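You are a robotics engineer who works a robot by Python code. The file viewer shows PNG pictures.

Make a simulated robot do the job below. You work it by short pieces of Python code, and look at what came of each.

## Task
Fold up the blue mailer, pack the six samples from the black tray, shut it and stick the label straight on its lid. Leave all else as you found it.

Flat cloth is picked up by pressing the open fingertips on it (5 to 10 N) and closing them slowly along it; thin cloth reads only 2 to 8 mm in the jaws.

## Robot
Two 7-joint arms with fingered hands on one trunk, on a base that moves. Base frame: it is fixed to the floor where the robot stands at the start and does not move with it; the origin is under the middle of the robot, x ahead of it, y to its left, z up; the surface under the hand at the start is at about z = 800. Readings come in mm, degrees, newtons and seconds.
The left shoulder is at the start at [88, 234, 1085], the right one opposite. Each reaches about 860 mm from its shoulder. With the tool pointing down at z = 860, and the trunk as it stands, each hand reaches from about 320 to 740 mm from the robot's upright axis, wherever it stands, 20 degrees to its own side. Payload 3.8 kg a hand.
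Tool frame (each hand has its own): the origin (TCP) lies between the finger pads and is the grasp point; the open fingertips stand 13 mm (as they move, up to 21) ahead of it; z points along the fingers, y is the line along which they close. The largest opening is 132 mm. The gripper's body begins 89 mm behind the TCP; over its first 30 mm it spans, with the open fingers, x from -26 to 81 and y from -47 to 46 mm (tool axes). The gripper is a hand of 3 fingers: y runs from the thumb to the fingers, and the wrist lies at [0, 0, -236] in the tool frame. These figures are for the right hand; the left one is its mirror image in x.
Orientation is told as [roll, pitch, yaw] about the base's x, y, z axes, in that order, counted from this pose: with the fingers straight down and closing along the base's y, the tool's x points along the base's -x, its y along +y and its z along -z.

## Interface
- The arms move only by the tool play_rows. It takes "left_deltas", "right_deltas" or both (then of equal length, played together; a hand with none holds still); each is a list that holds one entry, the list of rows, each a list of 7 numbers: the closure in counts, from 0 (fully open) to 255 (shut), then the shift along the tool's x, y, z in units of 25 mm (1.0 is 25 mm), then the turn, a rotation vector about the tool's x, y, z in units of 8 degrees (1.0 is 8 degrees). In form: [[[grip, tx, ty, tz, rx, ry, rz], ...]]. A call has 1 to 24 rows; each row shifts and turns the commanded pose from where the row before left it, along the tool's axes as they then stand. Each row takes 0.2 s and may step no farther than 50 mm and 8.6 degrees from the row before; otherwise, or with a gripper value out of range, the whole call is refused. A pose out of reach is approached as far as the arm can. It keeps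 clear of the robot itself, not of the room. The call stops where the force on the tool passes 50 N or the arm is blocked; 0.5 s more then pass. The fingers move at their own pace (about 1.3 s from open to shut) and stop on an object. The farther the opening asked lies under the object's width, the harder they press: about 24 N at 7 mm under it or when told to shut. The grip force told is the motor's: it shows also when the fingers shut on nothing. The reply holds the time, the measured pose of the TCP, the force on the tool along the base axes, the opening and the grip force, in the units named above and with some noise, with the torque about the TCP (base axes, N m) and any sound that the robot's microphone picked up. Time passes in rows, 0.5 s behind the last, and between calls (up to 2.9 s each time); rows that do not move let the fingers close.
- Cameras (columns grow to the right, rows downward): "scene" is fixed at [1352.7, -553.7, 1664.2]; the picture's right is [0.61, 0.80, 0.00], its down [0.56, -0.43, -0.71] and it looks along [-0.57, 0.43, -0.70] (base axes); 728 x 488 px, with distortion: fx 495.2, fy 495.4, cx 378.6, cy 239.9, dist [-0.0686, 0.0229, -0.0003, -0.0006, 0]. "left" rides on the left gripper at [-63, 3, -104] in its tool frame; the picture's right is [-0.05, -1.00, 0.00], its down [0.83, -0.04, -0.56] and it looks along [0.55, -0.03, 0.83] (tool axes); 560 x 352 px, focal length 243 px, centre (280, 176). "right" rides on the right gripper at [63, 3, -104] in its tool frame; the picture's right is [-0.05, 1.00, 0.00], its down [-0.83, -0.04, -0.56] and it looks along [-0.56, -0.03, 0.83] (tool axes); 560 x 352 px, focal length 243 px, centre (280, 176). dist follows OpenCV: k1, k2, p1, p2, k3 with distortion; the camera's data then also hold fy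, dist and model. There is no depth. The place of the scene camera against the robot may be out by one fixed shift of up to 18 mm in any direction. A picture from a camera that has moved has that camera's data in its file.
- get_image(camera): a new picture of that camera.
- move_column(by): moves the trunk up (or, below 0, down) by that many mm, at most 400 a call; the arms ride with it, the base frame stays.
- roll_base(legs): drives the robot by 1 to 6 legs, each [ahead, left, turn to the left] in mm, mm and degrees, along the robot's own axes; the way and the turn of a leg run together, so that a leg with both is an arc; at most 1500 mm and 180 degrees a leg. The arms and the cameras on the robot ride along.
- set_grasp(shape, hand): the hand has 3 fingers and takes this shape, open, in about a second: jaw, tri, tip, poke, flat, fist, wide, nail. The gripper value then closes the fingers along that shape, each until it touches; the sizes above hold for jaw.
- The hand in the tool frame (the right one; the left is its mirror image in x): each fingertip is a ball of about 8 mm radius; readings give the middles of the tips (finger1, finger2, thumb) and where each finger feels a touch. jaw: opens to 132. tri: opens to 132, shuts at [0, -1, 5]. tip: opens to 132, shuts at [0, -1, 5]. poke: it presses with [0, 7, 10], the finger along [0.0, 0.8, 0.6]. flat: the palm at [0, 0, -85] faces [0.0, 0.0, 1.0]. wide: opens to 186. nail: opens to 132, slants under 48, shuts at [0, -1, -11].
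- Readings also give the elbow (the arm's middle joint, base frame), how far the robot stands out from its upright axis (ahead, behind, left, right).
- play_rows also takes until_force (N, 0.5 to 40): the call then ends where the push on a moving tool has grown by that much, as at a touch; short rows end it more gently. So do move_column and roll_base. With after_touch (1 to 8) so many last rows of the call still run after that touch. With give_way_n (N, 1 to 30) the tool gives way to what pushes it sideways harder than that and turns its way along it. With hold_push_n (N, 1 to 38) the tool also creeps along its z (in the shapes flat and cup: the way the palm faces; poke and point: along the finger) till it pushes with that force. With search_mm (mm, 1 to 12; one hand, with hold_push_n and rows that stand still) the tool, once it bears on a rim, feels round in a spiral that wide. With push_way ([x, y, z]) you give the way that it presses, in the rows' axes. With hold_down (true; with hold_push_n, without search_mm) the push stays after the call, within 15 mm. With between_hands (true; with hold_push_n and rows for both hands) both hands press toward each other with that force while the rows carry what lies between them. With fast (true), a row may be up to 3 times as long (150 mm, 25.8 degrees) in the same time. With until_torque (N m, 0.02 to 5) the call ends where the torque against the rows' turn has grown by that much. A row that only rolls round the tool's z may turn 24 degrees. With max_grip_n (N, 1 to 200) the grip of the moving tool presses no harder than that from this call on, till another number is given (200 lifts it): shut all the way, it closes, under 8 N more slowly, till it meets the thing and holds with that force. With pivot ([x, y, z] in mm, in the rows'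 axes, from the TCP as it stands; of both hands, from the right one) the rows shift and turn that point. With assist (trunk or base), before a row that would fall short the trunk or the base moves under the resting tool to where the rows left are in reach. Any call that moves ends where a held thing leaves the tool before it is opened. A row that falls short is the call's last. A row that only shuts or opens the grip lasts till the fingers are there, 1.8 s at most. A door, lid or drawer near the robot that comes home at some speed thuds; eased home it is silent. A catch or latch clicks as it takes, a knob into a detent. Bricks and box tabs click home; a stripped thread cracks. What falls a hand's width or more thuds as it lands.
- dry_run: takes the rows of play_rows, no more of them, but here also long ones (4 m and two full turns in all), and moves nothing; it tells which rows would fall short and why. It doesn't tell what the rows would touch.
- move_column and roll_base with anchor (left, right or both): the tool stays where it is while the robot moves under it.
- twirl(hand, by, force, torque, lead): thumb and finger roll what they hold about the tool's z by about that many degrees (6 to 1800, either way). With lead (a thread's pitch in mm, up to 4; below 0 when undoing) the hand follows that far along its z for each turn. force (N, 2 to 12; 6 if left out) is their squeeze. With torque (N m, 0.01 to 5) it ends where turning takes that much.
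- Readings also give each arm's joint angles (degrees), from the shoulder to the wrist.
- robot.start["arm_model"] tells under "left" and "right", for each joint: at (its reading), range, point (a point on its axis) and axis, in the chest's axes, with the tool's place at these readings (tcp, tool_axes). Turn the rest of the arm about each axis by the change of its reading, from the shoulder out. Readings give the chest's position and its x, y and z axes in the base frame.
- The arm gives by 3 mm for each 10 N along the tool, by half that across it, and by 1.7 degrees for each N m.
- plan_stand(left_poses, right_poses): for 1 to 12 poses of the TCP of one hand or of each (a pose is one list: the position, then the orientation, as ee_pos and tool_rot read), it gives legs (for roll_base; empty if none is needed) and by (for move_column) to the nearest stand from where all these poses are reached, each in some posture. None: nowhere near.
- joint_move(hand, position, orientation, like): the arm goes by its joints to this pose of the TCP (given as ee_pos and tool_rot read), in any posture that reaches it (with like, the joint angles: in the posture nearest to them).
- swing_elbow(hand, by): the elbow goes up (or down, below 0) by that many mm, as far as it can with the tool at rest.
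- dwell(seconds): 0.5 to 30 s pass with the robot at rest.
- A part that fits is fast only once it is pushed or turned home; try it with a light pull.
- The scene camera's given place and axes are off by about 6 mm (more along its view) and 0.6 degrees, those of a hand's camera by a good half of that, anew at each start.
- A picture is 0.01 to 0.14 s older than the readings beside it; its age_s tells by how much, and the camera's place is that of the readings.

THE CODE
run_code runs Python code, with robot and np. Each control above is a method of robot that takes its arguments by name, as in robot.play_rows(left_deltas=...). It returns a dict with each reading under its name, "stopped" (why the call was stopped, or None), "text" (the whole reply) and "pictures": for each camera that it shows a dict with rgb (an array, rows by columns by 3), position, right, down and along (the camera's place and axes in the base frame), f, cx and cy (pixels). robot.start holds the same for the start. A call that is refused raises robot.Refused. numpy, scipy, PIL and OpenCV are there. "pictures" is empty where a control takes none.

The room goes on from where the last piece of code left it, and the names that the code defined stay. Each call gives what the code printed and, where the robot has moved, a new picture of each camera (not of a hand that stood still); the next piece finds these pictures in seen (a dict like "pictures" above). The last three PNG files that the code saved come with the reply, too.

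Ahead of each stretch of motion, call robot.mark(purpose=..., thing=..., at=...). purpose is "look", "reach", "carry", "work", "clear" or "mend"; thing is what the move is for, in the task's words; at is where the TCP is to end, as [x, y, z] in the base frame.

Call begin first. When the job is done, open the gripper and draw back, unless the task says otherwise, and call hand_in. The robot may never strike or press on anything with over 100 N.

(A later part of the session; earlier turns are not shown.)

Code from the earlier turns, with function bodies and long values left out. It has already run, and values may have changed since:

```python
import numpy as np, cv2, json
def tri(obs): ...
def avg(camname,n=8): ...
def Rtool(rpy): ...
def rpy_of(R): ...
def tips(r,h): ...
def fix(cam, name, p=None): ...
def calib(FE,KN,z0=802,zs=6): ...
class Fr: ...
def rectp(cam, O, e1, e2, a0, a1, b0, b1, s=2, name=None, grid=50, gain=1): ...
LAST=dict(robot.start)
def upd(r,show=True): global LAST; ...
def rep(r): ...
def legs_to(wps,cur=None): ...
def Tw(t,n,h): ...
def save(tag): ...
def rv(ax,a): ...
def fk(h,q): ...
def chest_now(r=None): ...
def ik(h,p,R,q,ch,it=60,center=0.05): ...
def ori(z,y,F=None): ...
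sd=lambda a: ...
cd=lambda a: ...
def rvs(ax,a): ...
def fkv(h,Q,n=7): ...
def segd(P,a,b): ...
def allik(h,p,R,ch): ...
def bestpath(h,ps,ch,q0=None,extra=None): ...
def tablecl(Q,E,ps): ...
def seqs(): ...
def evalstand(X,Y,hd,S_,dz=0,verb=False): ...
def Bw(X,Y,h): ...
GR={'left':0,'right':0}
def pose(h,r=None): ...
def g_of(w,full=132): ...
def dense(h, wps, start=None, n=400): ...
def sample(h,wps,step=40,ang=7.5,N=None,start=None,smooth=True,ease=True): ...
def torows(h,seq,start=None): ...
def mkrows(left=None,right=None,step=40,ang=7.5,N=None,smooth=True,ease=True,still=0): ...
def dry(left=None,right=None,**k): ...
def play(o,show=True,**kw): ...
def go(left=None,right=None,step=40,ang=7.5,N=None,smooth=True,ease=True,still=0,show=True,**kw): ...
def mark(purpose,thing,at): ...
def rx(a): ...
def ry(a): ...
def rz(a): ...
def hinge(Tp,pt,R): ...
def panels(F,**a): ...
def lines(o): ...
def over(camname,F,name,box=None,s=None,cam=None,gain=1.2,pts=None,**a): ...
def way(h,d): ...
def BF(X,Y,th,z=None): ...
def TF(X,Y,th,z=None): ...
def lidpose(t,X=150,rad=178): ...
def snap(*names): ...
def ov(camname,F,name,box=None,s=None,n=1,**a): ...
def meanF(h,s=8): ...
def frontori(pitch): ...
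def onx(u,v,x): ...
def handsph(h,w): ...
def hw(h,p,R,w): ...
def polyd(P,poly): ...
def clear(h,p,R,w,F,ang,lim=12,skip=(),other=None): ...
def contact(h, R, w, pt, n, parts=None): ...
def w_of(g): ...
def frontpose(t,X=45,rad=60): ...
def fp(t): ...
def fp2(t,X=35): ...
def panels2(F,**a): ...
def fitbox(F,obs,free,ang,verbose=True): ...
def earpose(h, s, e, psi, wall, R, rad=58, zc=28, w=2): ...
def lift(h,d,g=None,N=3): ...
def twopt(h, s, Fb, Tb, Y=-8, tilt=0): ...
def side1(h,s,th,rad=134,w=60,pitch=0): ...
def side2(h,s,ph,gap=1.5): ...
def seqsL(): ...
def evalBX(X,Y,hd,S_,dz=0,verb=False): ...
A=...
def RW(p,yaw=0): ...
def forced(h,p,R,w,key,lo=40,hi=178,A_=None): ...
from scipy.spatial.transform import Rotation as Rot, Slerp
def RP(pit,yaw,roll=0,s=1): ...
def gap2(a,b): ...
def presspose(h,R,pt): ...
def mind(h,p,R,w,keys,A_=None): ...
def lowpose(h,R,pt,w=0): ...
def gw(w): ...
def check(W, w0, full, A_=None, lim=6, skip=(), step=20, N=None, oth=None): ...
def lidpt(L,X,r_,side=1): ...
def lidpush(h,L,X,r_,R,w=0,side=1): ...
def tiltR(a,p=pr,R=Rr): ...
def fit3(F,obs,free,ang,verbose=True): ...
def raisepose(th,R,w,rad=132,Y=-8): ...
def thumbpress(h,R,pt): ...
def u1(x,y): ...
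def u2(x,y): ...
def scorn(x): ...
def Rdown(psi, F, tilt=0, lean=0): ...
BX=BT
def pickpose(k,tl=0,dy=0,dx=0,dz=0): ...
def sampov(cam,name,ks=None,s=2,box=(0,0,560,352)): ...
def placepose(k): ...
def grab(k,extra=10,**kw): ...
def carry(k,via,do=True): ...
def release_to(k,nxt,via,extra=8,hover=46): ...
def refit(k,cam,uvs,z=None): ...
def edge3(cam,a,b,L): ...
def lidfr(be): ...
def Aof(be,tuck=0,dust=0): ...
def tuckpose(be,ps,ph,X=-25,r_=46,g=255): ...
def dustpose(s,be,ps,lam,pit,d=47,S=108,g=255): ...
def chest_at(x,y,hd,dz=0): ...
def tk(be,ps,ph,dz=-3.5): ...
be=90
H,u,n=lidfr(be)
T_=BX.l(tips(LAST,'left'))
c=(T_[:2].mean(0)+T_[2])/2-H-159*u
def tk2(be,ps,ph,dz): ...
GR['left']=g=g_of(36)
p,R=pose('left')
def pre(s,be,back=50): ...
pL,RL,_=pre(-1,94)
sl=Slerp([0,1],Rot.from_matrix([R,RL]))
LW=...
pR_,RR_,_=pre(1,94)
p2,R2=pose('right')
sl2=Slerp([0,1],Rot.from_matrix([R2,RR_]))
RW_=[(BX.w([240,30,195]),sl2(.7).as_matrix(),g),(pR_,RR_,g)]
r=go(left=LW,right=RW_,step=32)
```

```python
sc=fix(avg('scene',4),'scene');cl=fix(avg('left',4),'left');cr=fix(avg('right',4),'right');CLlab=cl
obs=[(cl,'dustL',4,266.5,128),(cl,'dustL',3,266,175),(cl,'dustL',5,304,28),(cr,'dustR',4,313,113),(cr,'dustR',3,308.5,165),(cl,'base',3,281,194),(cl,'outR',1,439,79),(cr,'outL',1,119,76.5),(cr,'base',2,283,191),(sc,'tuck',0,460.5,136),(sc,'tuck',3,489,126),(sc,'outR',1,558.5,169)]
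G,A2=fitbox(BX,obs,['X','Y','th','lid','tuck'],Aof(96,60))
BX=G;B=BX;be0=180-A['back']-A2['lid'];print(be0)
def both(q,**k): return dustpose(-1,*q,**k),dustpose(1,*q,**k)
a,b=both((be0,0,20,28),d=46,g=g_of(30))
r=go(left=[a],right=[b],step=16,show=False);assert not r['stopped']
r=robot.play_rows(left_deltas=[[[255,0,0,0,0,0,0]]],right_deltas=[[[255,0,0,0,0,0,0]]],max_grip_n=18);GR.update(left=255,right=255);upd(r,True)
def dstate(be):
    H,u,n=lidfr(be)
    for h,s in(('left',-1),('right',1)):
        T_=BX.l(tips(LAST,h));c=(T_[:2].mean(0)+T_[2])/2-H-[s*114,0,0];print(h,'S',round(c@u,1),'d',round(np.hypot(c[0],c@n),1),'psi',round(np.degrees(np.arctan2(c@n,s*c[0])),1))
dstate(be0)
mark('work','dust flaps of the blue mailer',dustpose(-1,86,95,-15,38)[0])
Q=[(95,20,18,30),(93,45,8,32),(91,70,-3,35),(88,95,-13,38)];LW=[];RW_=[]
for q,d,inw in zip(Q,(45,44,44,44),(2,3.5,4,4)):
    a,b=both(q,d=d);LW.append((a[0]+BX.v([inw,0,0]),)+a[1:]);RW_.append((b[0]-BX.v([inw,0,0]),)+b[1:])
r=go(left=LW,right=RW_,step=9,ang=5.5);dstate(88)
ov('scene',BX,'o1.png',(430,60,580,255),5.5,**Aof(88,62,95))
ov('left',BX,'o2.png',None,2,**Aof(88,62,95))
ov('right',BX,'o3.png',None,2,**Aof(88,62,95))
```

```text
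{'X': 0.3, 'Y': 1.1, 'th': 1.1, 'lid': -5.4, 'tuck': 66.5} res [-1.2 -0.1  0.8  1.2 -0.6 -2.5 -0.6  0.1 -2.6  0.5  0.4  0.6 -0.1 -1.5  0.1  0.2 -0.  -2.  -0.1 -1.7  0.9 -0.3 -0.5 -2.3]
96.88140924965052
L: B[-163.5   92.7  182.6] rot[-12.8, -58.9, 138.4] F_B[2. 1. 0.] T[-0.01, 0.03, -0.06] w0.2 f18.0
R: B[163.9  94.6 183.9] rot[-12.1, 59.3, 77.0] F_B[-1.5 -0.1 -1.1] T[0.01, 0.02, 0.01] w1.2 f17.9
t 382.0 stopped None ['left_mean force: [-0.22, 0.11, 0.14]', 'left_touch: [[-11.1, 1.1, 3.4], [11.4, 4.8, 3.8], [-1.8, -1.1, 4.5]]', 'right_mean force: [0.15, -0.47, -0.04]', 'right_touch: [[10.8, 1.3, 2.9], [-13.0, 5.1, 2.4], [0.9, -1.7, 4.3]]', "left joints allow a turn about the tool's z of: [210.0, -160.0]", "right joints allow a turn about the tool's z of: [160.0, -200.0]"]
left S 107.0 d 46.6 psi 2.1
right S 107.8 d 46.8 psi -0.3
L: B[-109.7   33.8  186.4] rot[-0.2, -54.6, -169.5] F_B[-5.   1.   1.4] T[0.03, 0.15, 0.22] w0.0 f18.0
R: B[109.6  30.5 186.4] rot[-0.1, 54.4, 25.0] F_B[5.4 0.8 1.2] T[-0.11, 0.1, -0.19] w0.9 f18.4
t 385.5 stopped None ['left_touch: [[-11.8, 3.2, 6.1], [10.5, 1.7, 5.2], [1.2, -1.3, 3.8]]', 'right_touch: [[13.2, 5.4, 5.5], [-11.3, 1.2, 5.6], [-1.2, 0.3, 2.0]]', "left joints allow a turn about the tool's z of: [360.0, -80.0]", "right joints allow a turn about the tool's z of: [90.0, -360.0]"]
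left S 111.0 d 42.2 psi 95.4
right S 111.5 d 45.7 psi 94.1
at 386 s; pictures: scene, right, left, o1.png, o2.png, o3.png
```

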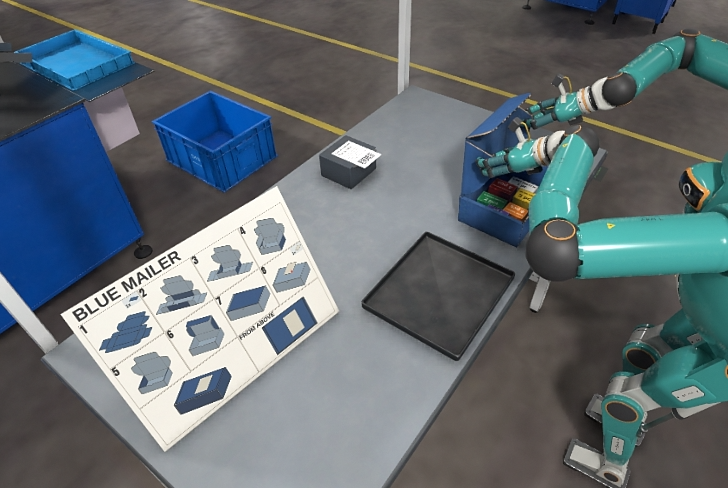

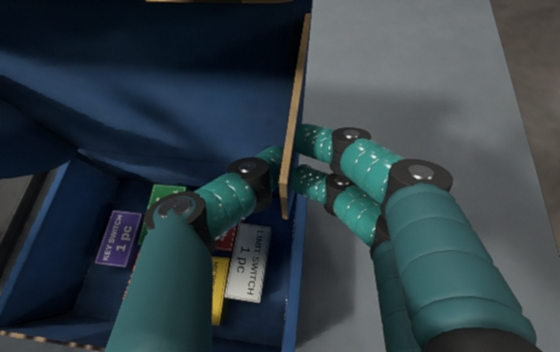

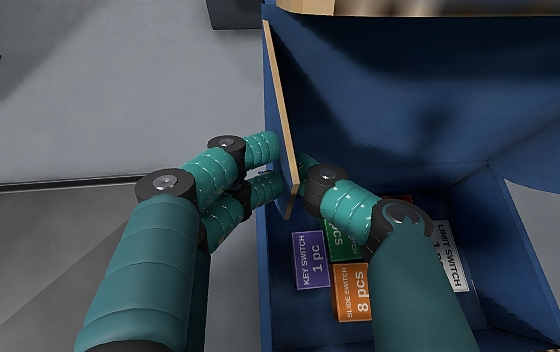

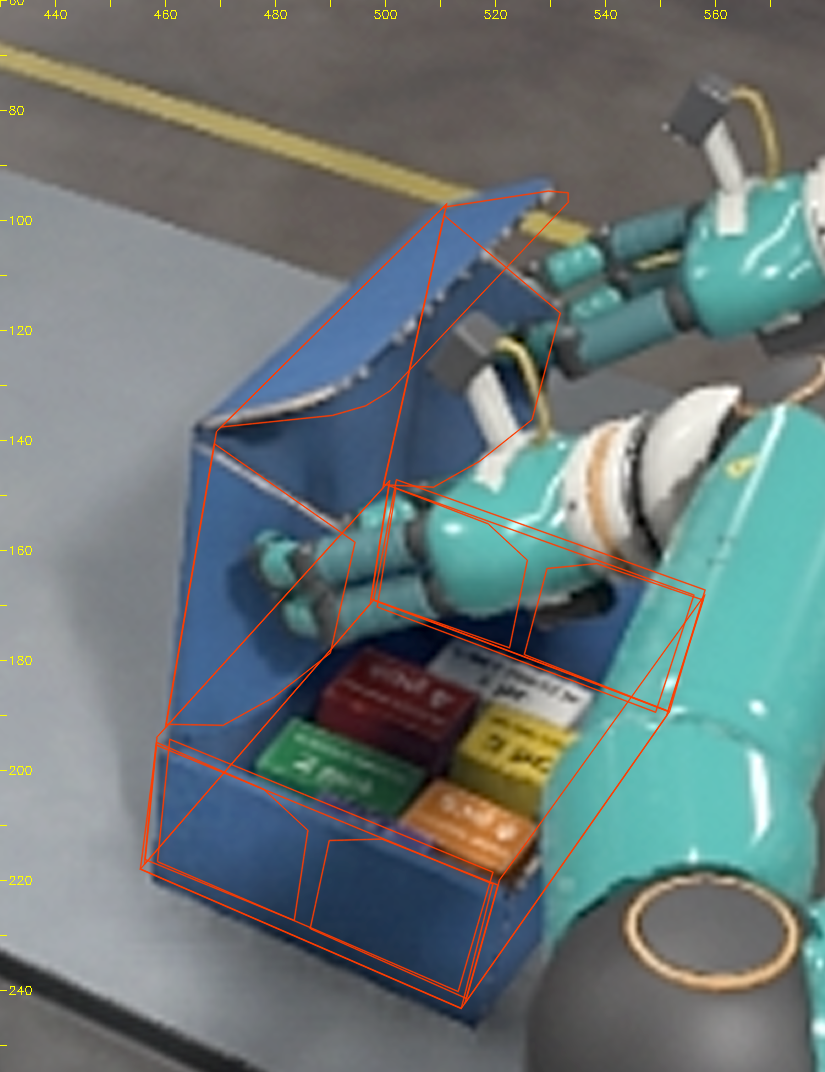

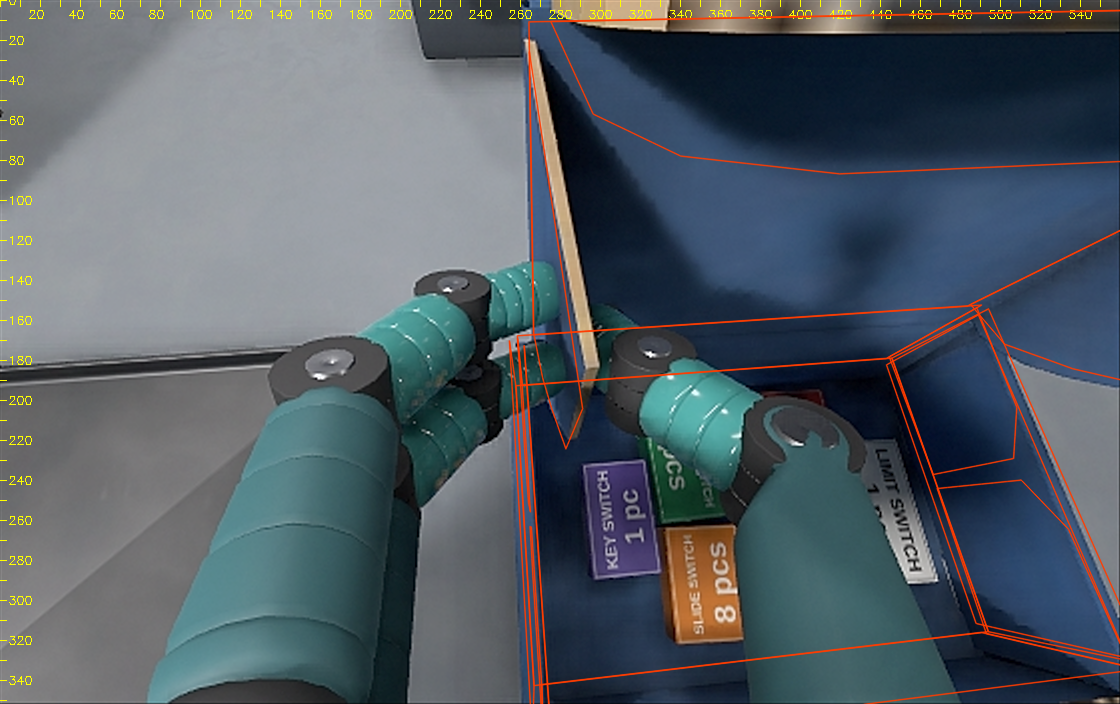

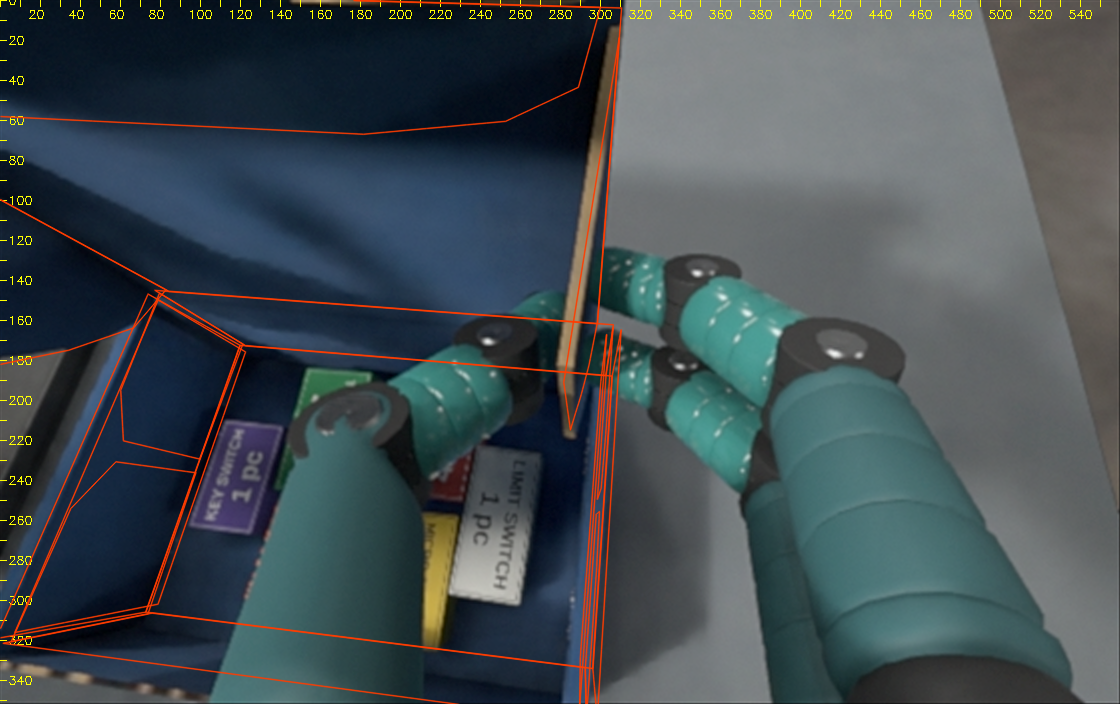

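```python
sc=fix(avg('scene',4),'scene');cl=fix(avg('left',4),'left');cr=fix(avg('right',4),'right')
obs=[(cl,'dustL',4,295.5,186),(cl,'dustL',3,286,218),(cl,'dustL',5,265,20),(cr,'dustR',4,283,184),(cr,'dustR',3,285,217),(cr,'dustR',5,307,13),(sc,'base',3,457.8,220),(sc,'base',0,516.5,246),(sc,'tuck',0,465.8,138),(sc,'tuck',4,530,94),(cl,'back',2,497,160),(cr,'back',1,74,151)]
G,A2=fitbox(BX,obs,['X','Y','th','lid','tuck','dustL','dustR'],Aof(93,66,95))
BX=G;B=BX;be1=180-A['back']-A2['lid'];print(be1);dstate(be1)
H,u,n=lidfr(be1);Hw=BX.w(H)
def swing(h,be,rot,dz,inw=0):
    p,R=pose(h);Q=BX.R@rx(be1-be)@BX.R.T;Qh=BX.R@rx(rot)@BX.R.T;c=p+4.6*R[:,2];c=Hw+Q@(c-Hw);R2=Qh@R
    return c-4.6*R2[:,2]+[0,0,dz],R2,255
ST=[(be1-8,8,-4),(be1-20,18,-4),(62,25,-3),(52,28,-3),(42,28,-3)]
LW=[swing('left',*q) for q in ST];RW_=[swing('right',*q) for q in ST]
for q,a,b in zip(ST,LW,RW_): print(q,BX.l(a[0]),(BX.R.T@a[1][:,2]).round(2),clear('left',a[0],a[1],3,BX,Aof(q[0],68,95),16,other=('right',)+b[:2]+(3,)))
dry(left=LW,right=RW_)
```

```text
{'X': -1.7, 'Y': -8.7, 'th': -0.7, 'lid': -1.9, 'tuck': 62.1, 'dustL': 97.8, 'dustR': 93.3} res [ 0.1  0.2  0.1  1.9 -1.  -2.  -0.  -0.6  0.   0.5  0.5 -0.5 -0.  -1.  -0.5 -1.1  1.4 -1.5  0.4 -0.1 -2.6  1.   0.   0. ]
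93.36776158169032
left S 107.0 d 45.1 psi 96.4
right S 107.4 d 45.8 psi 92.7
(85.36776158169032, 8, -4) [-108.6   26.   175.5] [ 0.1  0.9 -0.5] ['dustL:f10:-3']
(73.36776158169032, 18, -4) [-108.6    5.5  161.5] [ 0.1  0.9 -0.3] ['dustL:f10:-3']
(62, 25, -3) [-108.6  -10.9  145.8] [ 0.1  1.  -0.2] ['dustL:f10:-3']
(52, 28, -3) [-108.6  -22.3  128.9] [ 0.1  1.  -0.1] ['dustL:f10:-3']
(42, 28, -3) [-108.6  -30.7  110.6] [ 0.1  1.  -0.1] ['dustL:f10:-3', 'inL:f20:16']
6 rows: every row is in reach
left fingertips at the last pose, as now bent (base frame): [[827.0, 199.0, 922.0], [831.0, 200.0, 898.0], [827.0, 215.0, 909.0]]
right fingertips at the last pose, as now bent (base frame): [[760.0, 421.0, 921.0], [764.0, 423.0, 897.0], [769.0, 409.0, 908.0]]
at 386 s; pictures: scene
```

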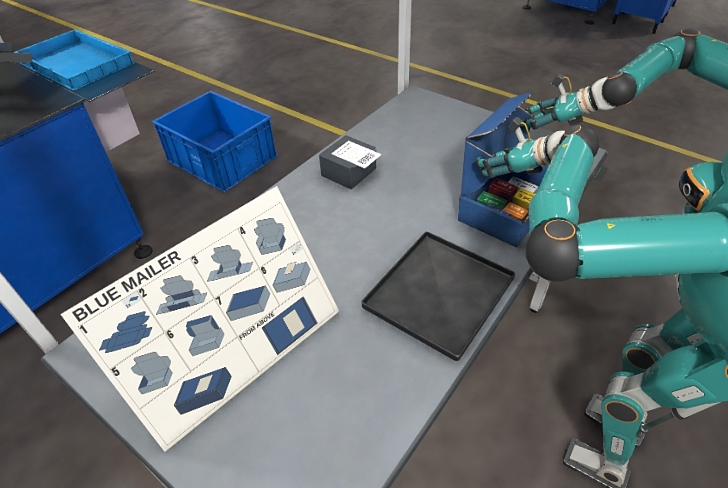

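```python
sh=BX.v([-1,0,0]);LW=[(a[0]+sh,)+a[1:] for a in LW];RW_=[(a[0]+sh,)+a[1:] for a in RW_]
mark('work','lid of the blue mailer',LW[-1][0])
r=go(left=LW,right=RW_,step=8,ang=4,max_grip_n=8);dstate(42)
ov('scene',BX,'o1.png',(440,110,580,260),6.5,**Aof(42,62,95))
ov('left',BX,'o2.png',None,2,**Aof(42,62,95))
ov('right',BX,'o3.png',None,2,**Aof(42,62,95))
```

```text
L: B[-108.   -33.3  112. ] rot[20.8, -81.9, 169.9] F_B[-2.9 -2.  -0.4] T[0.05, 0.16, 0.06] w0.1 f8.1
R: B[109.3 -32.5 112.2] rot[26.7, 81.4, 51.3] F_B[ 4.2 -2.5  4.2] T[-0.09, 0.05, -0.12] w0.3 f7.8
t 388.8 stopped None ['left_touch: [[-12.3, 6.5, 6.1], [9.9, 1.0, 6.9], [1.4, -0.4, 3.5]]', 'right_touch: [[12.0, 4.7, 7.2], [-9.3, 1.9, 5.7], [-0.9, -1.0, 3.0]]', "left joints allow a turn about the tool's z of: [360.0, -70.0]", "right joints allow a turn about the tool's z of: [70.0, -360.0]"]
left S 107.9 d 47.7 psi 96.3
right S 107.1 d 46.6 psi 94.5
at 389 s; pictures: scene, right, left, o1.png, o2.png, o3.png
```

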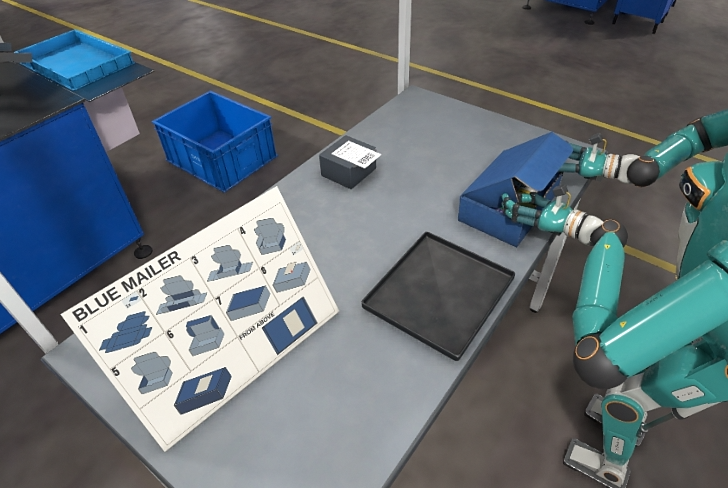

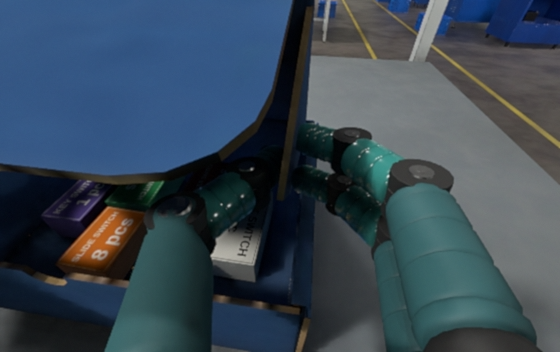

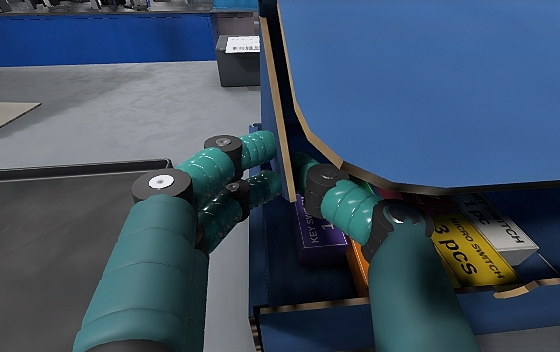

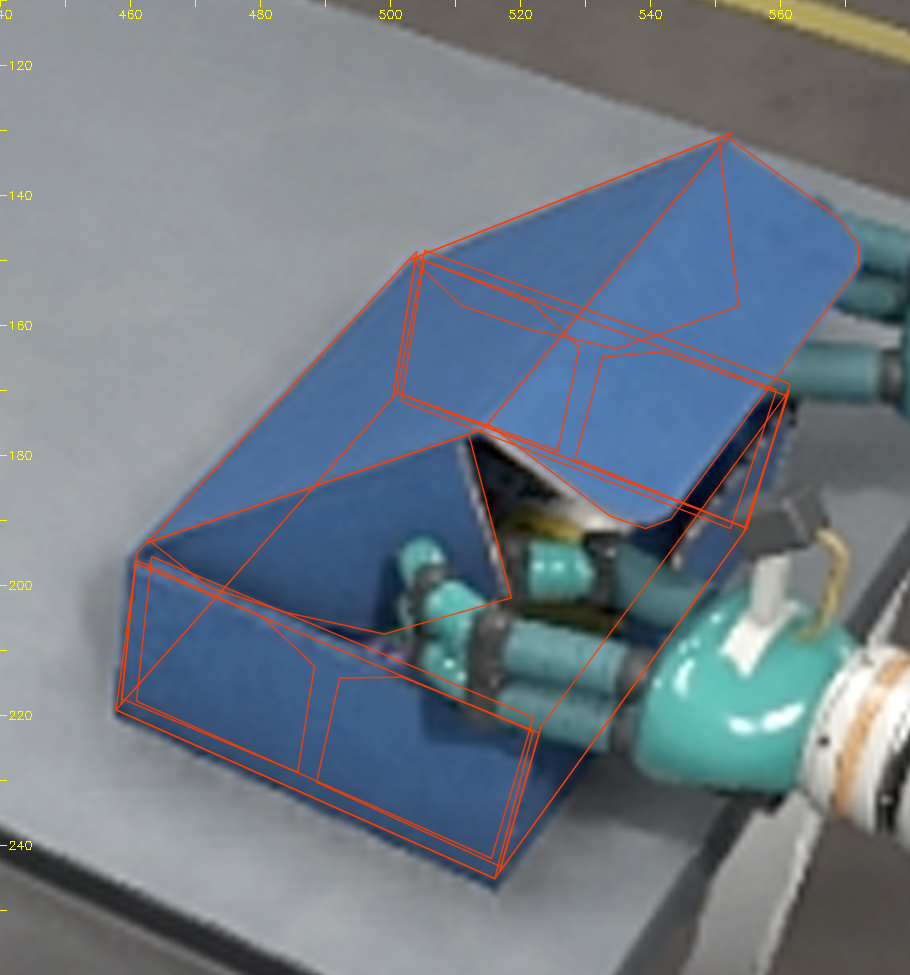

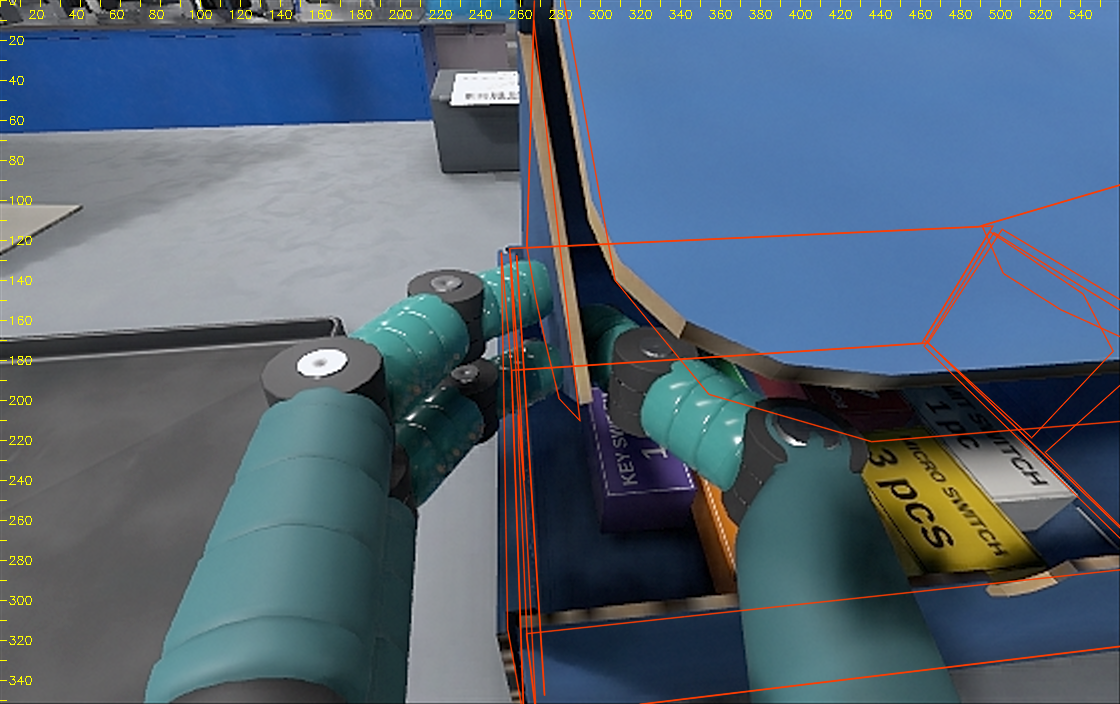

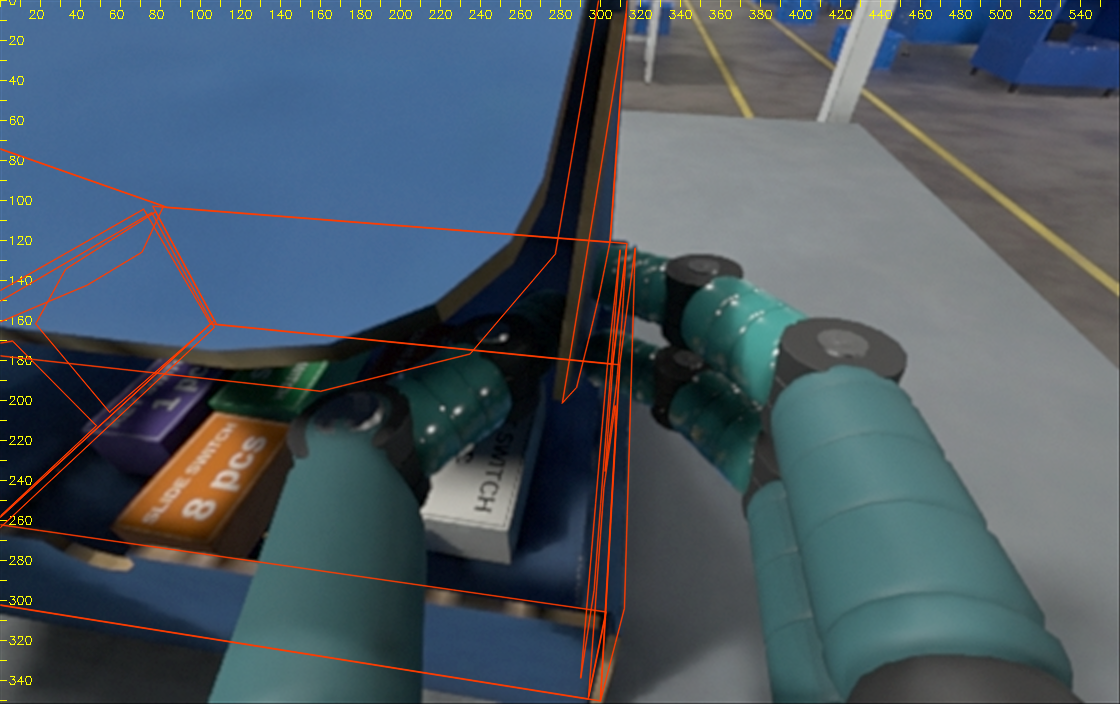

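```python
def toppose(be,s_=100,X=25,yaw=35,pit=42,deep=0):
    H,u,n=lidfr(be);N_=-n;t=-cd(yaw)*np.array([1,0,0.])-sd(yaw)*u
    R=ori(cd(pit)*t-sd(pit)*N_,N_,BX);c=H+[X,0,0]+s_*u+(1.5+8-deep)*N_
    return BX.w(c)-R@np.array([0,-9.7,-2.7]),R,255
def tuckpush(be,ps,r_=46,X=-15,pit=45,deep=0):
    H,u,n=lidfr(be);e=cd(ps)*u+sd(ps)*n;m=sd(ps)*u-cd(ps)*n;R=RW(pit,84)
    return contact('left',R,0,BX.w(H+[X,0,0]+159*u+r_*e+(1.5-deep)*m),-BX.v(m)),R,g_of(1)
CS=[(42,60),(38,80),(33,98),(28,108),(21,108)]
for be,ps in CS:
    a=tuckpush(be,ps,pit=np.interp(ps,[60,108],[48,32]));b=toppose(be);A_=Aof(be,ps,89)
    print(be,ps,BX.l(a[0]),clear('left',a[0],a[1],1,BX,A_,10,other=('right',)+b[:2]+(0,)),BX.l(b[0]),clear('right',b[0],b[1],0,BX,A_,10))
g=g_of(26);pl,Rl=pose('left');pr,Rr=pose('right')
a0=tuckpush(44,58,pit=48,deep=-14);b0=toppose(44,deep=-14)
sl=Slerp([0,1],Rot.from_matrix([Rl,a0[1]]));sr=Slerp([0,1],Rot.from_matrix([Rr,b0[1]]))
LW=[(pl+BX.v([-3,-28,0]),Rl,g),(pl+BX.v([-16,-52,2]),sl(.05).as_matrix(),g),(BX.w([-158,-95,140]),sl(.3).as_matrix(),g_of(10)),(BX.w([-135,-98,200]),sl(.7).as_matrix(),g_of(1)),(BX.w([-70,-92,212]),sl(.95).as_matrix(),g_of(1)),a0]
RW_=[(pr+BX.v([3,-28,0]),Rr,g),(pr+BX.v([16,-52,2]),sr(.03).as_matrix(),g),(BX.w([165,-80,135]),sr(.2).as_matrix(),g_of(10)),(BX.w([165,-30,195]),sr(.55).as_matrix(),255),(BX.w([90,18,195]),sr(.9).as_matrix(),255),b0]
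dry(left=LW,right=RW_);check({'left':LW,'right':RW_},{'left':26,'right':26},{'left':132,'right':132},Aof(44,58,89),lim=8,step=26)
print(robot.dry_run(left_deltas=[torows('left',sample('left',LW+[tuckpush(be,ps,pit=np.interp(ps,[60,108],[48,32])) for be,ps in CS],N=24))],right_deltas=[torows('right',sample('right',RW_+[toppose(be) for be in(42,30,20,0)],N=24))])['text'][:300])
```

```text
42 60 [ -8.7 -78.8 189.9] ['tuck:f2nail:-0'] [ 18.   22.3 149.2] ['lid:th2:-4']
38 80 [-11.  -84.1 160. ] ['tuck:f2nail:-0'] [ 18.   17.2 144.8] ['lid:th2:-4']
33 98 [-11.5 -91.4 119.6] ['tuck:f1nail:-0'] [ 18.   11.3 138.8] ['lid:th2:-4']
28 108 [-10.8 -88.6  99.2] ['front:f2nail:3', 'tuck:f1nail:-0'] [ 18.    6.  132.3] ['lid:th2:-4']
21 108 [-10.6 -91.3  80. ] ['front:thnail:-2', 'tuck:f1nail:-0'] [ 18.   -0.5 122.5] ['lid:th2:-4']
19 rows: left hand would fall short: row 7, 8, 9, 10, 11, 12, 13 (row 7: joint 4 at its end (1 is at the shoulder); short by 10.0 mm and 3.0 degrees; another posture of the arm reaches the last pose; with assist the robot looks for a place from which the rows are in reach)
left fingertips at the last pose, as now bent (base frame): [[836.0, 304.0, 1013.0], [853.0, 310.0, 997.0], [842.0, 323.0, 1005.0]]
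right fingertips at the last pose, as now bent (base frame): [[736.0, 292.0, 962.0], [718.0, 303.0, 949.0], [737.0, 310.0, 952.0]]
0 [([-109.0, -40.0, 112.0], 6), ([110.0, -44.0, 112.0], 10)] [('l', ['dustL:f10:-6']), ('r', ['dustR:f10:-3'])] 
1 [([-110.0, -55.0, 112.0], 20), ([115.0, -68.0, 112.0], 26)] [('l', ['dustL:f10:2'])] 
2 [([-113.0, -69.0, 112.0], 26), ([128.0, -85.0, 115.0], 25)] [] 
3 [([-121.0, -83.0, 113.0], 26), ([146.0, -84.0, 121.0], 19)] [] 
4 [([-132.0, -89.0, 117.0], 22), ([161.0, -82.0, 129.0], 14)] [] 
5 [([-147.0, -93.0, 126.0], 17), ([165.0, -78.0, 139.0], 9)] [] 
6 [([-157.0, -95.0, 137.0], 12), ([165.0, -72.0, 150.0], 8)] [] 
7 [([-157.0, -96.0, 149.0], 9), ([165.0, -63.0, 164.0], 6)] [] 
8 [([-153.0, -96.0, 165.0], 7), ([166.0, -53.0, 178.0], 4)] [] 
9 [([-147.0, -97.0, 182.0], 4), ([165.0, -43.0, 189.0], 2)] [] 
10 [([-140.0, -98.0, 195.0], 2), ([165.0, -33.0, 194.0], 1)] [] 
11 [([-132.0, -98.0, 201.0], 1), ([163.0, -25.0, 195.0], 0)] [] 
12 [([-120.0, -98.0, 205.0], 1), ([155.0, -16.0, 195.0], 0)] [] 
13 [([-105.0, -96.0, 209.0], 1), ([143.0, -7.0, 195.0], 0)] [] 
14 [([-89.0, -94.0, 211.0], 1), ([127.0, 2.0, 195.0], 0)] [] 
15 [([-73.0, -92.0, 212.0], 1), ([109.0, 11.0, 195.0], 0)] [] 
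16 [([-58.0, -90.0, 212.0], 1), ([92.0, 17.0, 195.0], 0)] [] 
17 [([-44.0, -87.0, 212.0], 1), ([74.0, 23.0, 192.0], 0)] [] 
18 [([-29.0, -84.0, 212.0], 1), ([52.0, 28.0, 181.0], 0)] [] 
19 [([-15.0, -81.0, 211.0], 1), ([29.0, 33.0, 168.0], 0)] [] 
20 [([-9.0, -79.0, 211.0], 1), ([18.0, 35.0, 161.0], 0)] [] 
left hand would fall short: row 6, 7, 8, 9, 10, 11, 12, 13 (row 6: joint 4 at its end (1 is at the shoulder); short by 6.0 mm and 2.0 degrees; another posture of the arm reaches the last pose; with assist the robot looks for a place from which the rows are in reach)
left fingertips at the last pose,
at 389 s; pictures: scene
```

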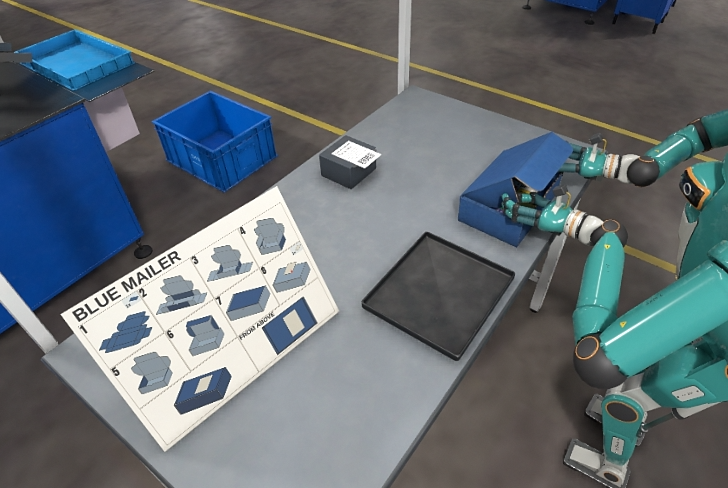

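```python
LW=[(pl+BX.v([-3,-28,0]),Rl,g),(pl+BX.v([-18,-50,1]),Rl,g),(BX.w([-165,-72,122]),sl(.05).as_matrix(),g_of(14)),(BX.w([-182,-42,160]),sl(.35).as_matrix(),g_of(4)),(BX.w([-150,-50,212]),sl(.8).as_matrix(),g_of(1)),(BX.w([-70,-72,216]),a0[1],g_of(1)),a0]
CS=[(42,60,48),(38,80,46),(33,98,44),(28,108,40),(22,108,34)]
LC=[tuckpush(be,ps,r_,pit=np.interp(ps,[60,108],[48,32])) for be,ps,r_ in CS]
for (be,ps,r_),a in zip(CS,LC): print(clear('left',a[0],a[1],1,BX,Aof(be,ps,89),10))
GR['left']=GR['right']=g
dry(left=LW,right=RW_);check({'left':LW,'right':RW_},{'left':26,'right':26},{'left':132,'right':132},Aof(44,58,89),lim=8,step=26)
print(robot.dry_run(left_deltas=[torows('left',sample('left',LW+LC,N=24))],right_deltas=[torows('right',sample('right',RW_+[toppose(be) for be in(42,30,20,0)],N=24))])['text'][:300])
```

```text
['tuck:f2nail:-0']
['tuck:f2nail:-0']
['tuck:f1nail:-0']
['front:f2nail:8', 'tuck:f1nail:-0']
['front:f2nail:1', 'tuck:f1nail:-0']
19 rows: every row is in reach
left fingertips at the last pose, as now bent (base frame): [[836.0, 303.0, 1013.0], [853.0, 310.0, 997.0], [842.0, 323.0, 1005.0]]
right fingertips at the last pose, as now bent (base frame): [[736.0, 292.0, 962.0], [718.0, 303.0, 949.0], [737.0, 310.0, 952.0]]
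0 [([-109.0, -42.0, 112.0], 26), ([110.0, -44.0, 112.0], 26)] [('l', ['dustL:f10:4']), ('r', ['dustR:f10:5'])] 
1 [([-111.0, -59.0, 112.0], 26), ([115.0, -68.0, 112.0], 26)] [('l', ['dustL:f10:6'])] 
2 [([-118.0, -78.0, 112.0], 26), ([128.0, -85.0, 115.0], 25)] [] 
3 [([-132.0, -83.0, 114.0], 24), ([146.0, -84.0, 121.0], 19)] [] 
4 [([-151.0, -78.0, 117.0], 19), ([161.0, -82.0, 129.0], 14)] [] 
5 [([-166.0, -72.0, 122.0], 14), ([165.0, -78.0, 139.0], 9)] [] 
6 [([-174.0, -60.0, 133.0], 10), ([165.0, -72.0, 150.0], 8)] [] 
7 [([-180.0, -47.0, 148.0], 7), ([165.0, -63.0, 164.0], 6)] [] 
8 [([-182.0, -42.0, 163.0], 4), ([166.0, -53.0, 178.0], 4)] [] 
9 [([-177.0, -43.0, 181.0], 3), ([165.0, -43.0, 189.0], 2)] [] 
10 [([-166.0, -46.0, 199.0], 2), ([165.0, -33.0, 194.0], 1)] [] 
11 [([-154.0, -49.0, 211.0], 1), ([163.0, -25.0, 195.0], 0)] [] 
12 [([-141.0, -52.0, 213.0], 1), ([155.0, -16.0, 195.0], 0)] [] 
13 [([-125.0, -58.0, 214.0], 1), ([143.0, -7.0, 195.0], 0)] [] 
14 [([-107.0, -63.0, 215.0], 1), ([127.0, 2.0, 195.0], 0)] [] 
15 [([-88.0, -68.0, 216.0], 1), ([109.0, 11.0, 195.0], 0)] [] 
16 [([-70.0, -72.0, 216.0], 1), ([92.0, 17.0, 195.0], 0)] [] 
17 [([-52.0, -74.0, 215.0], 1), ([74.0, 23.0, 192.0], 0)] [] 
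18 [([-34.0, -77.0, 214.0], 1), ([52.0, 28.0, 181.0], 0)] [] 
19 [([-17.0, -78.0, 212.0], 1), ([29.0, 33.0, 168.0], 0)] [] 
20 [([-9.0, -79.0, 211.0], 1), ([18.0, 35.0, 161.0], 0)] [] 
every row is in reach
left fingertips at the last pose, as now bent (base frame): [[850.0, 304.0, 900.0], [863.0, 310.0, 880.0], [854.0, 323.0, 890.0]]
right fingertips at the last pose, as now bent (base frame): [[785.0, 307.0, 889.0], [763.0, 317.0, 890.0], [777.0, 323.0, 878.0]]
at 389 s; pictures: scene
```

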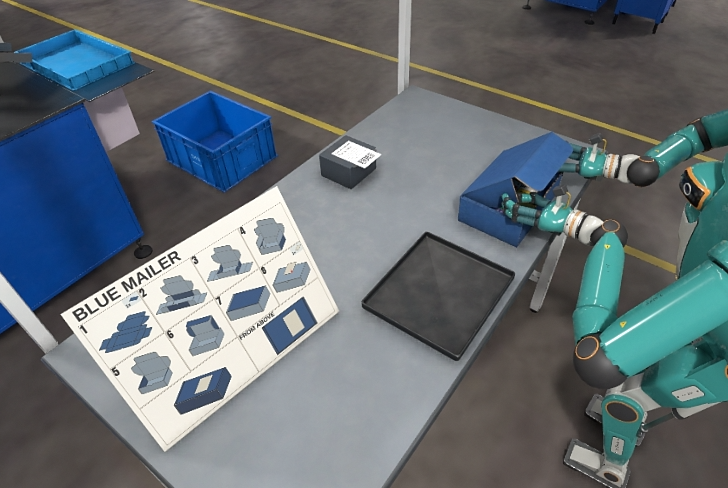

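```python
mark('clear','dust flaps of the blue mailer',LW[2][0])
r=robot.play_rows(left_deltas=[[[g,0,0,0,0,0,0]]],right_deltas=[[[g,0,0,0,0,0,0]]],max_grip_n=24);upd(r,True)
ov('scene',BX,'o1.png',(440,110,580,260),6.5,**Aof(42,60,89))
ov('left',BX,'o2.png',None,2,**Aof(42,60,89))
```

```text
L: B[-107.7  -31.4  109.3] rot[22.2, -81.4, 168.5] F_B[-0.4 -0.4  0.8] T[0.0, 0.02, 0.03] w27.3 f0.1
R: B[108.4 -30.4 108.2] rot[27.1, 80.5, 51.6] F_B[-0.8 -0.3 -1. ] T[-0.01, 0.0, 0.02] w26.6 f0.0
t 390.3 stopped None ['left_mean force: [0.84, -1.2, 0.18]', 'right_mean force: [0.3, 1.77, 1.54]', "left joints allow a turn about the tool's z of: [360.0, -70.0]", "right joints allow a turn about the tool's z of: [70.0, -360.0]"]
at 390 s; pictures: scene, right, left, o1.png, o2.png
```

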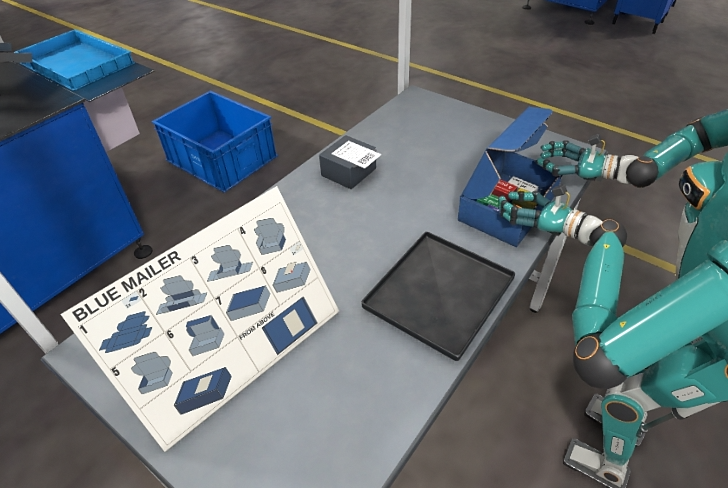

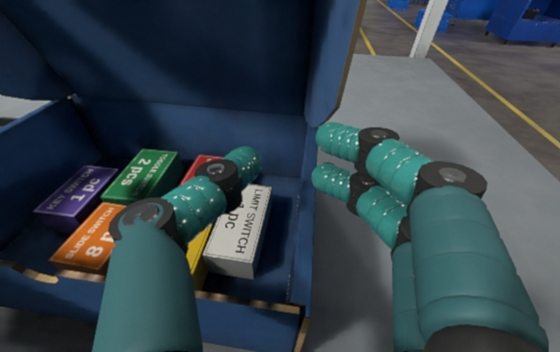

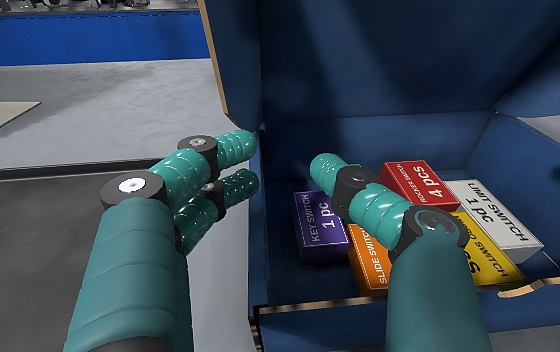

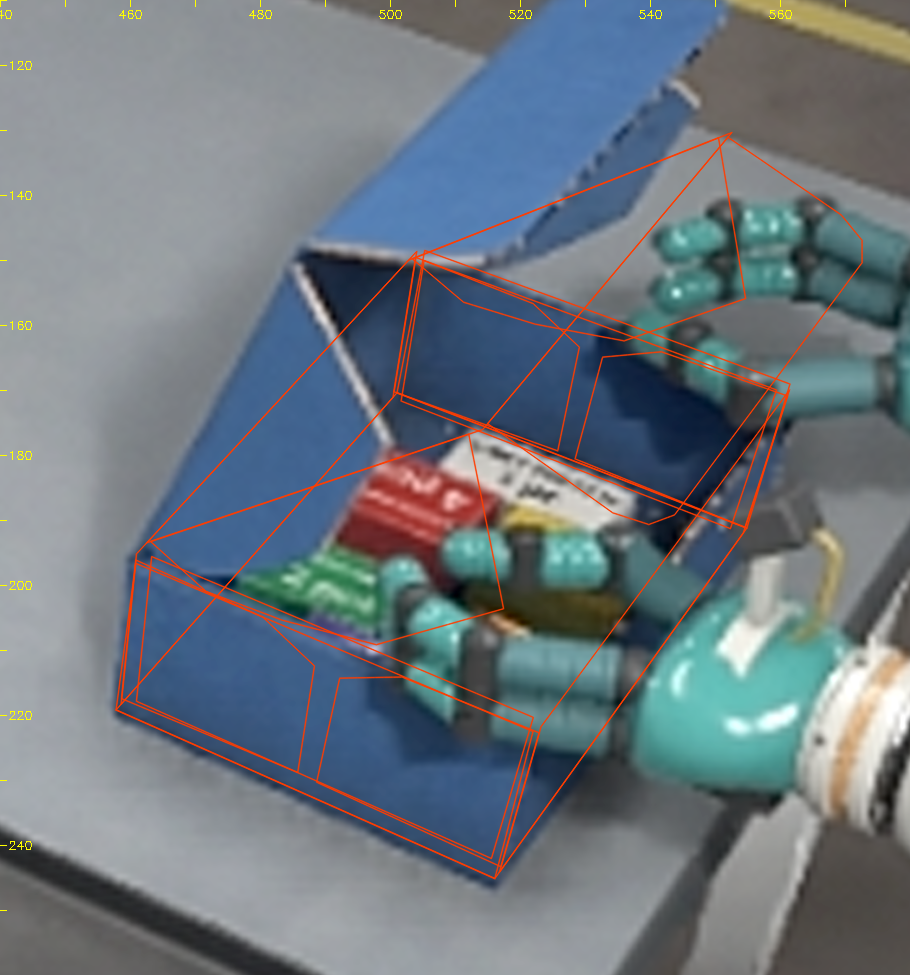

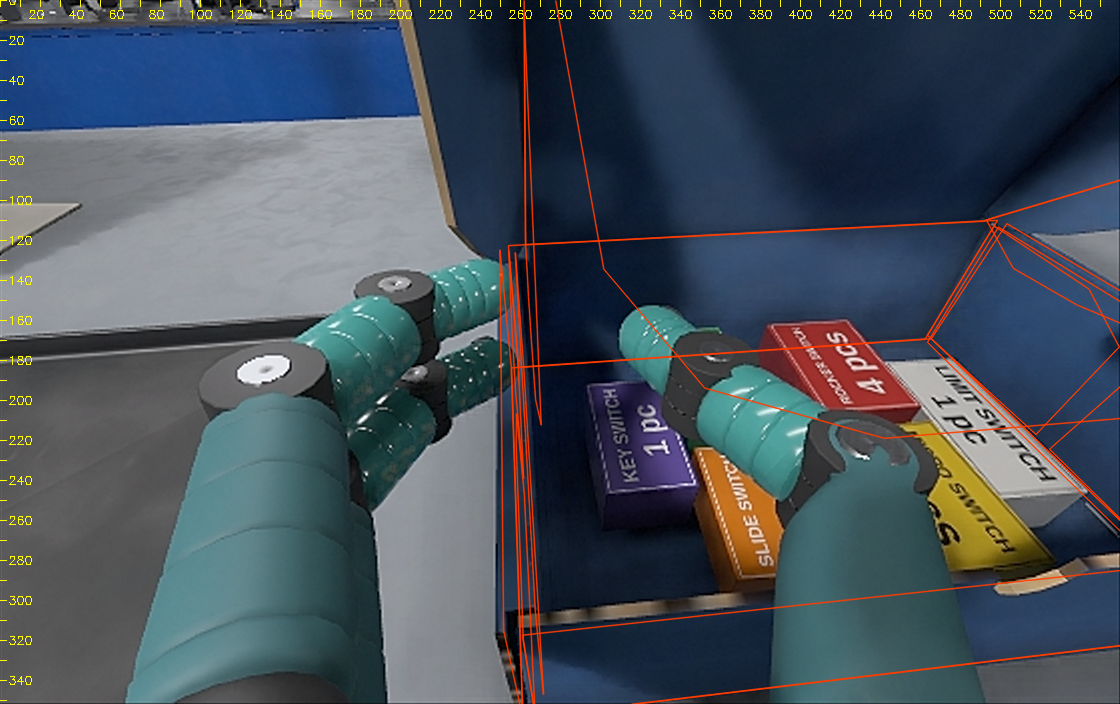

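```python
sc=fix(avg('scene',4),'scene');cl=fix(avg('left',4),'left');cr=fix(avg('right',4),'right')
obs=[(cl,'dustL',3,226,112),(cr,'dustR',3,334,112),(sc,'dustL',4,500.3,179),(sc,'dustL',5,485.3,151),(sc,'dustR',4,547.2,125.7),(sc,'dustR',3,536.5,142.5),(sc,'base',3,457.8,219.8),(sc,'base',0,516.3,246),(sc,'tuck',0,486,148.3),(sc,'tuck',3,519,149),(cl,'back',2,497,110),(cr,'back',1,74,99),(cl,'front',1,256,308),(cr,'front',2,303,309)]
G,A2=fitbox(BX,obs,['X','Y','th','lid','tuck','dustL','dustR'],Aof(72,60,57))
BX=G;B=BX;be2=180-A['back']-A2['lid'];print(be2)
over('scene',BX,'o1.png',(440,90,580,260),6,cam=sc,**A2)
g=g_of(34);pl,Rl=pose('left');pr,Rr=pose('right');W={}
for h,s,(p,R),ps in(('left',-1,(pl,Rl),A2['dustL']),('right',1,(pr,Rr),A2['dustR'])):
    q,Rq,_=dustpose(s,be2,ps,12,44,d=40,S=110);sl=Slerp([0,1],Rot.from_matrix([R,Rq]))
    W[h]=[(p+BX.v([s*12,-3,30]),sl(.4).as_matrix(),g),(q-44*Rq[:,2]+BX.v([0,0,-8]),Rq,g),(q-22*Rq[:,2],Rq,g),(q,Rq,g_of(28))]
dry(**W);check(W,{'left':27,'right':27},{'left':132,'right':132},A2,lim=9,step=16)
```

```text
{'X': -1.3, 'Y': 1.2, 'th': -0.6, 'lid': 18.4, 'tuck': 62.9, 'dustL': 72.1, 'dustR': 76.1} res [-0.3  0.6 -0.2 -2.   0.  -1.5  0.5 -1.4  0.1  0.3  0.2 -0.4 -1.2 -1.2 -1.9 -1.   1.8 -1.4  1.3  0.   1.   0.  -0.8 -4.3 -0.1  1.1 -1.2 -2.4]
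73.10259827387833
6 rows: every row is in reach
left fingertips at the last pose, as now bent (base frame): [[790.0, 152.0, 981.0], [800.0, 155.0, 959.0], [788.0, 196.0, 969.0]]
right fingertips at the last pose, as now bent (base frame): [[711.0, 434.0, 980.0], [722.0, 436.0, 959.0], [731.0, 395.0, 970.0]]
0 [([-109.0, -35.0, 116.0], 28), ([113.0, -32.0, 114.0], 28)] [('r', ['dustR:f1nail:9'])] 
1 [([-115.0, -37.0, 130.0], 31), ([120.0, -33.0, 128.0], 31)] [] 
2 [([-120.0, -37.0, 144.0], 34), ([122.0, -33.0, 143.0], 34)] [('l', ['dustL:f1nail:8'])] 
3 [([-125.0, -35.0, 163.0], 34), ([124.0, -33.0, 162.0], 34)] [('l', ['dustL:f10:9'])] 
4 [([-129.0, -32.0, 179.0], 34), ([125.0, -31.0, 178.0], 34)] [] 
5 [([-130.0, -26.0, 183.0], 34), ([125.0, -27.0, 182.0], 34)] [] 
6 [([-128.0, -9.0, 181.0], 34), ([124.0, -10.0, 181.0], 34)] [] 
7 [([-127.0, 5.0, 175.0], 30), ([124.0, 4.0, 175.0], 30)] [] 
8 [([-127.0, 11.0, 171.0], 28), ([124.0, 10.0, 171.0], 28)] []
at 390 s; pictures: scene, o1.png
```

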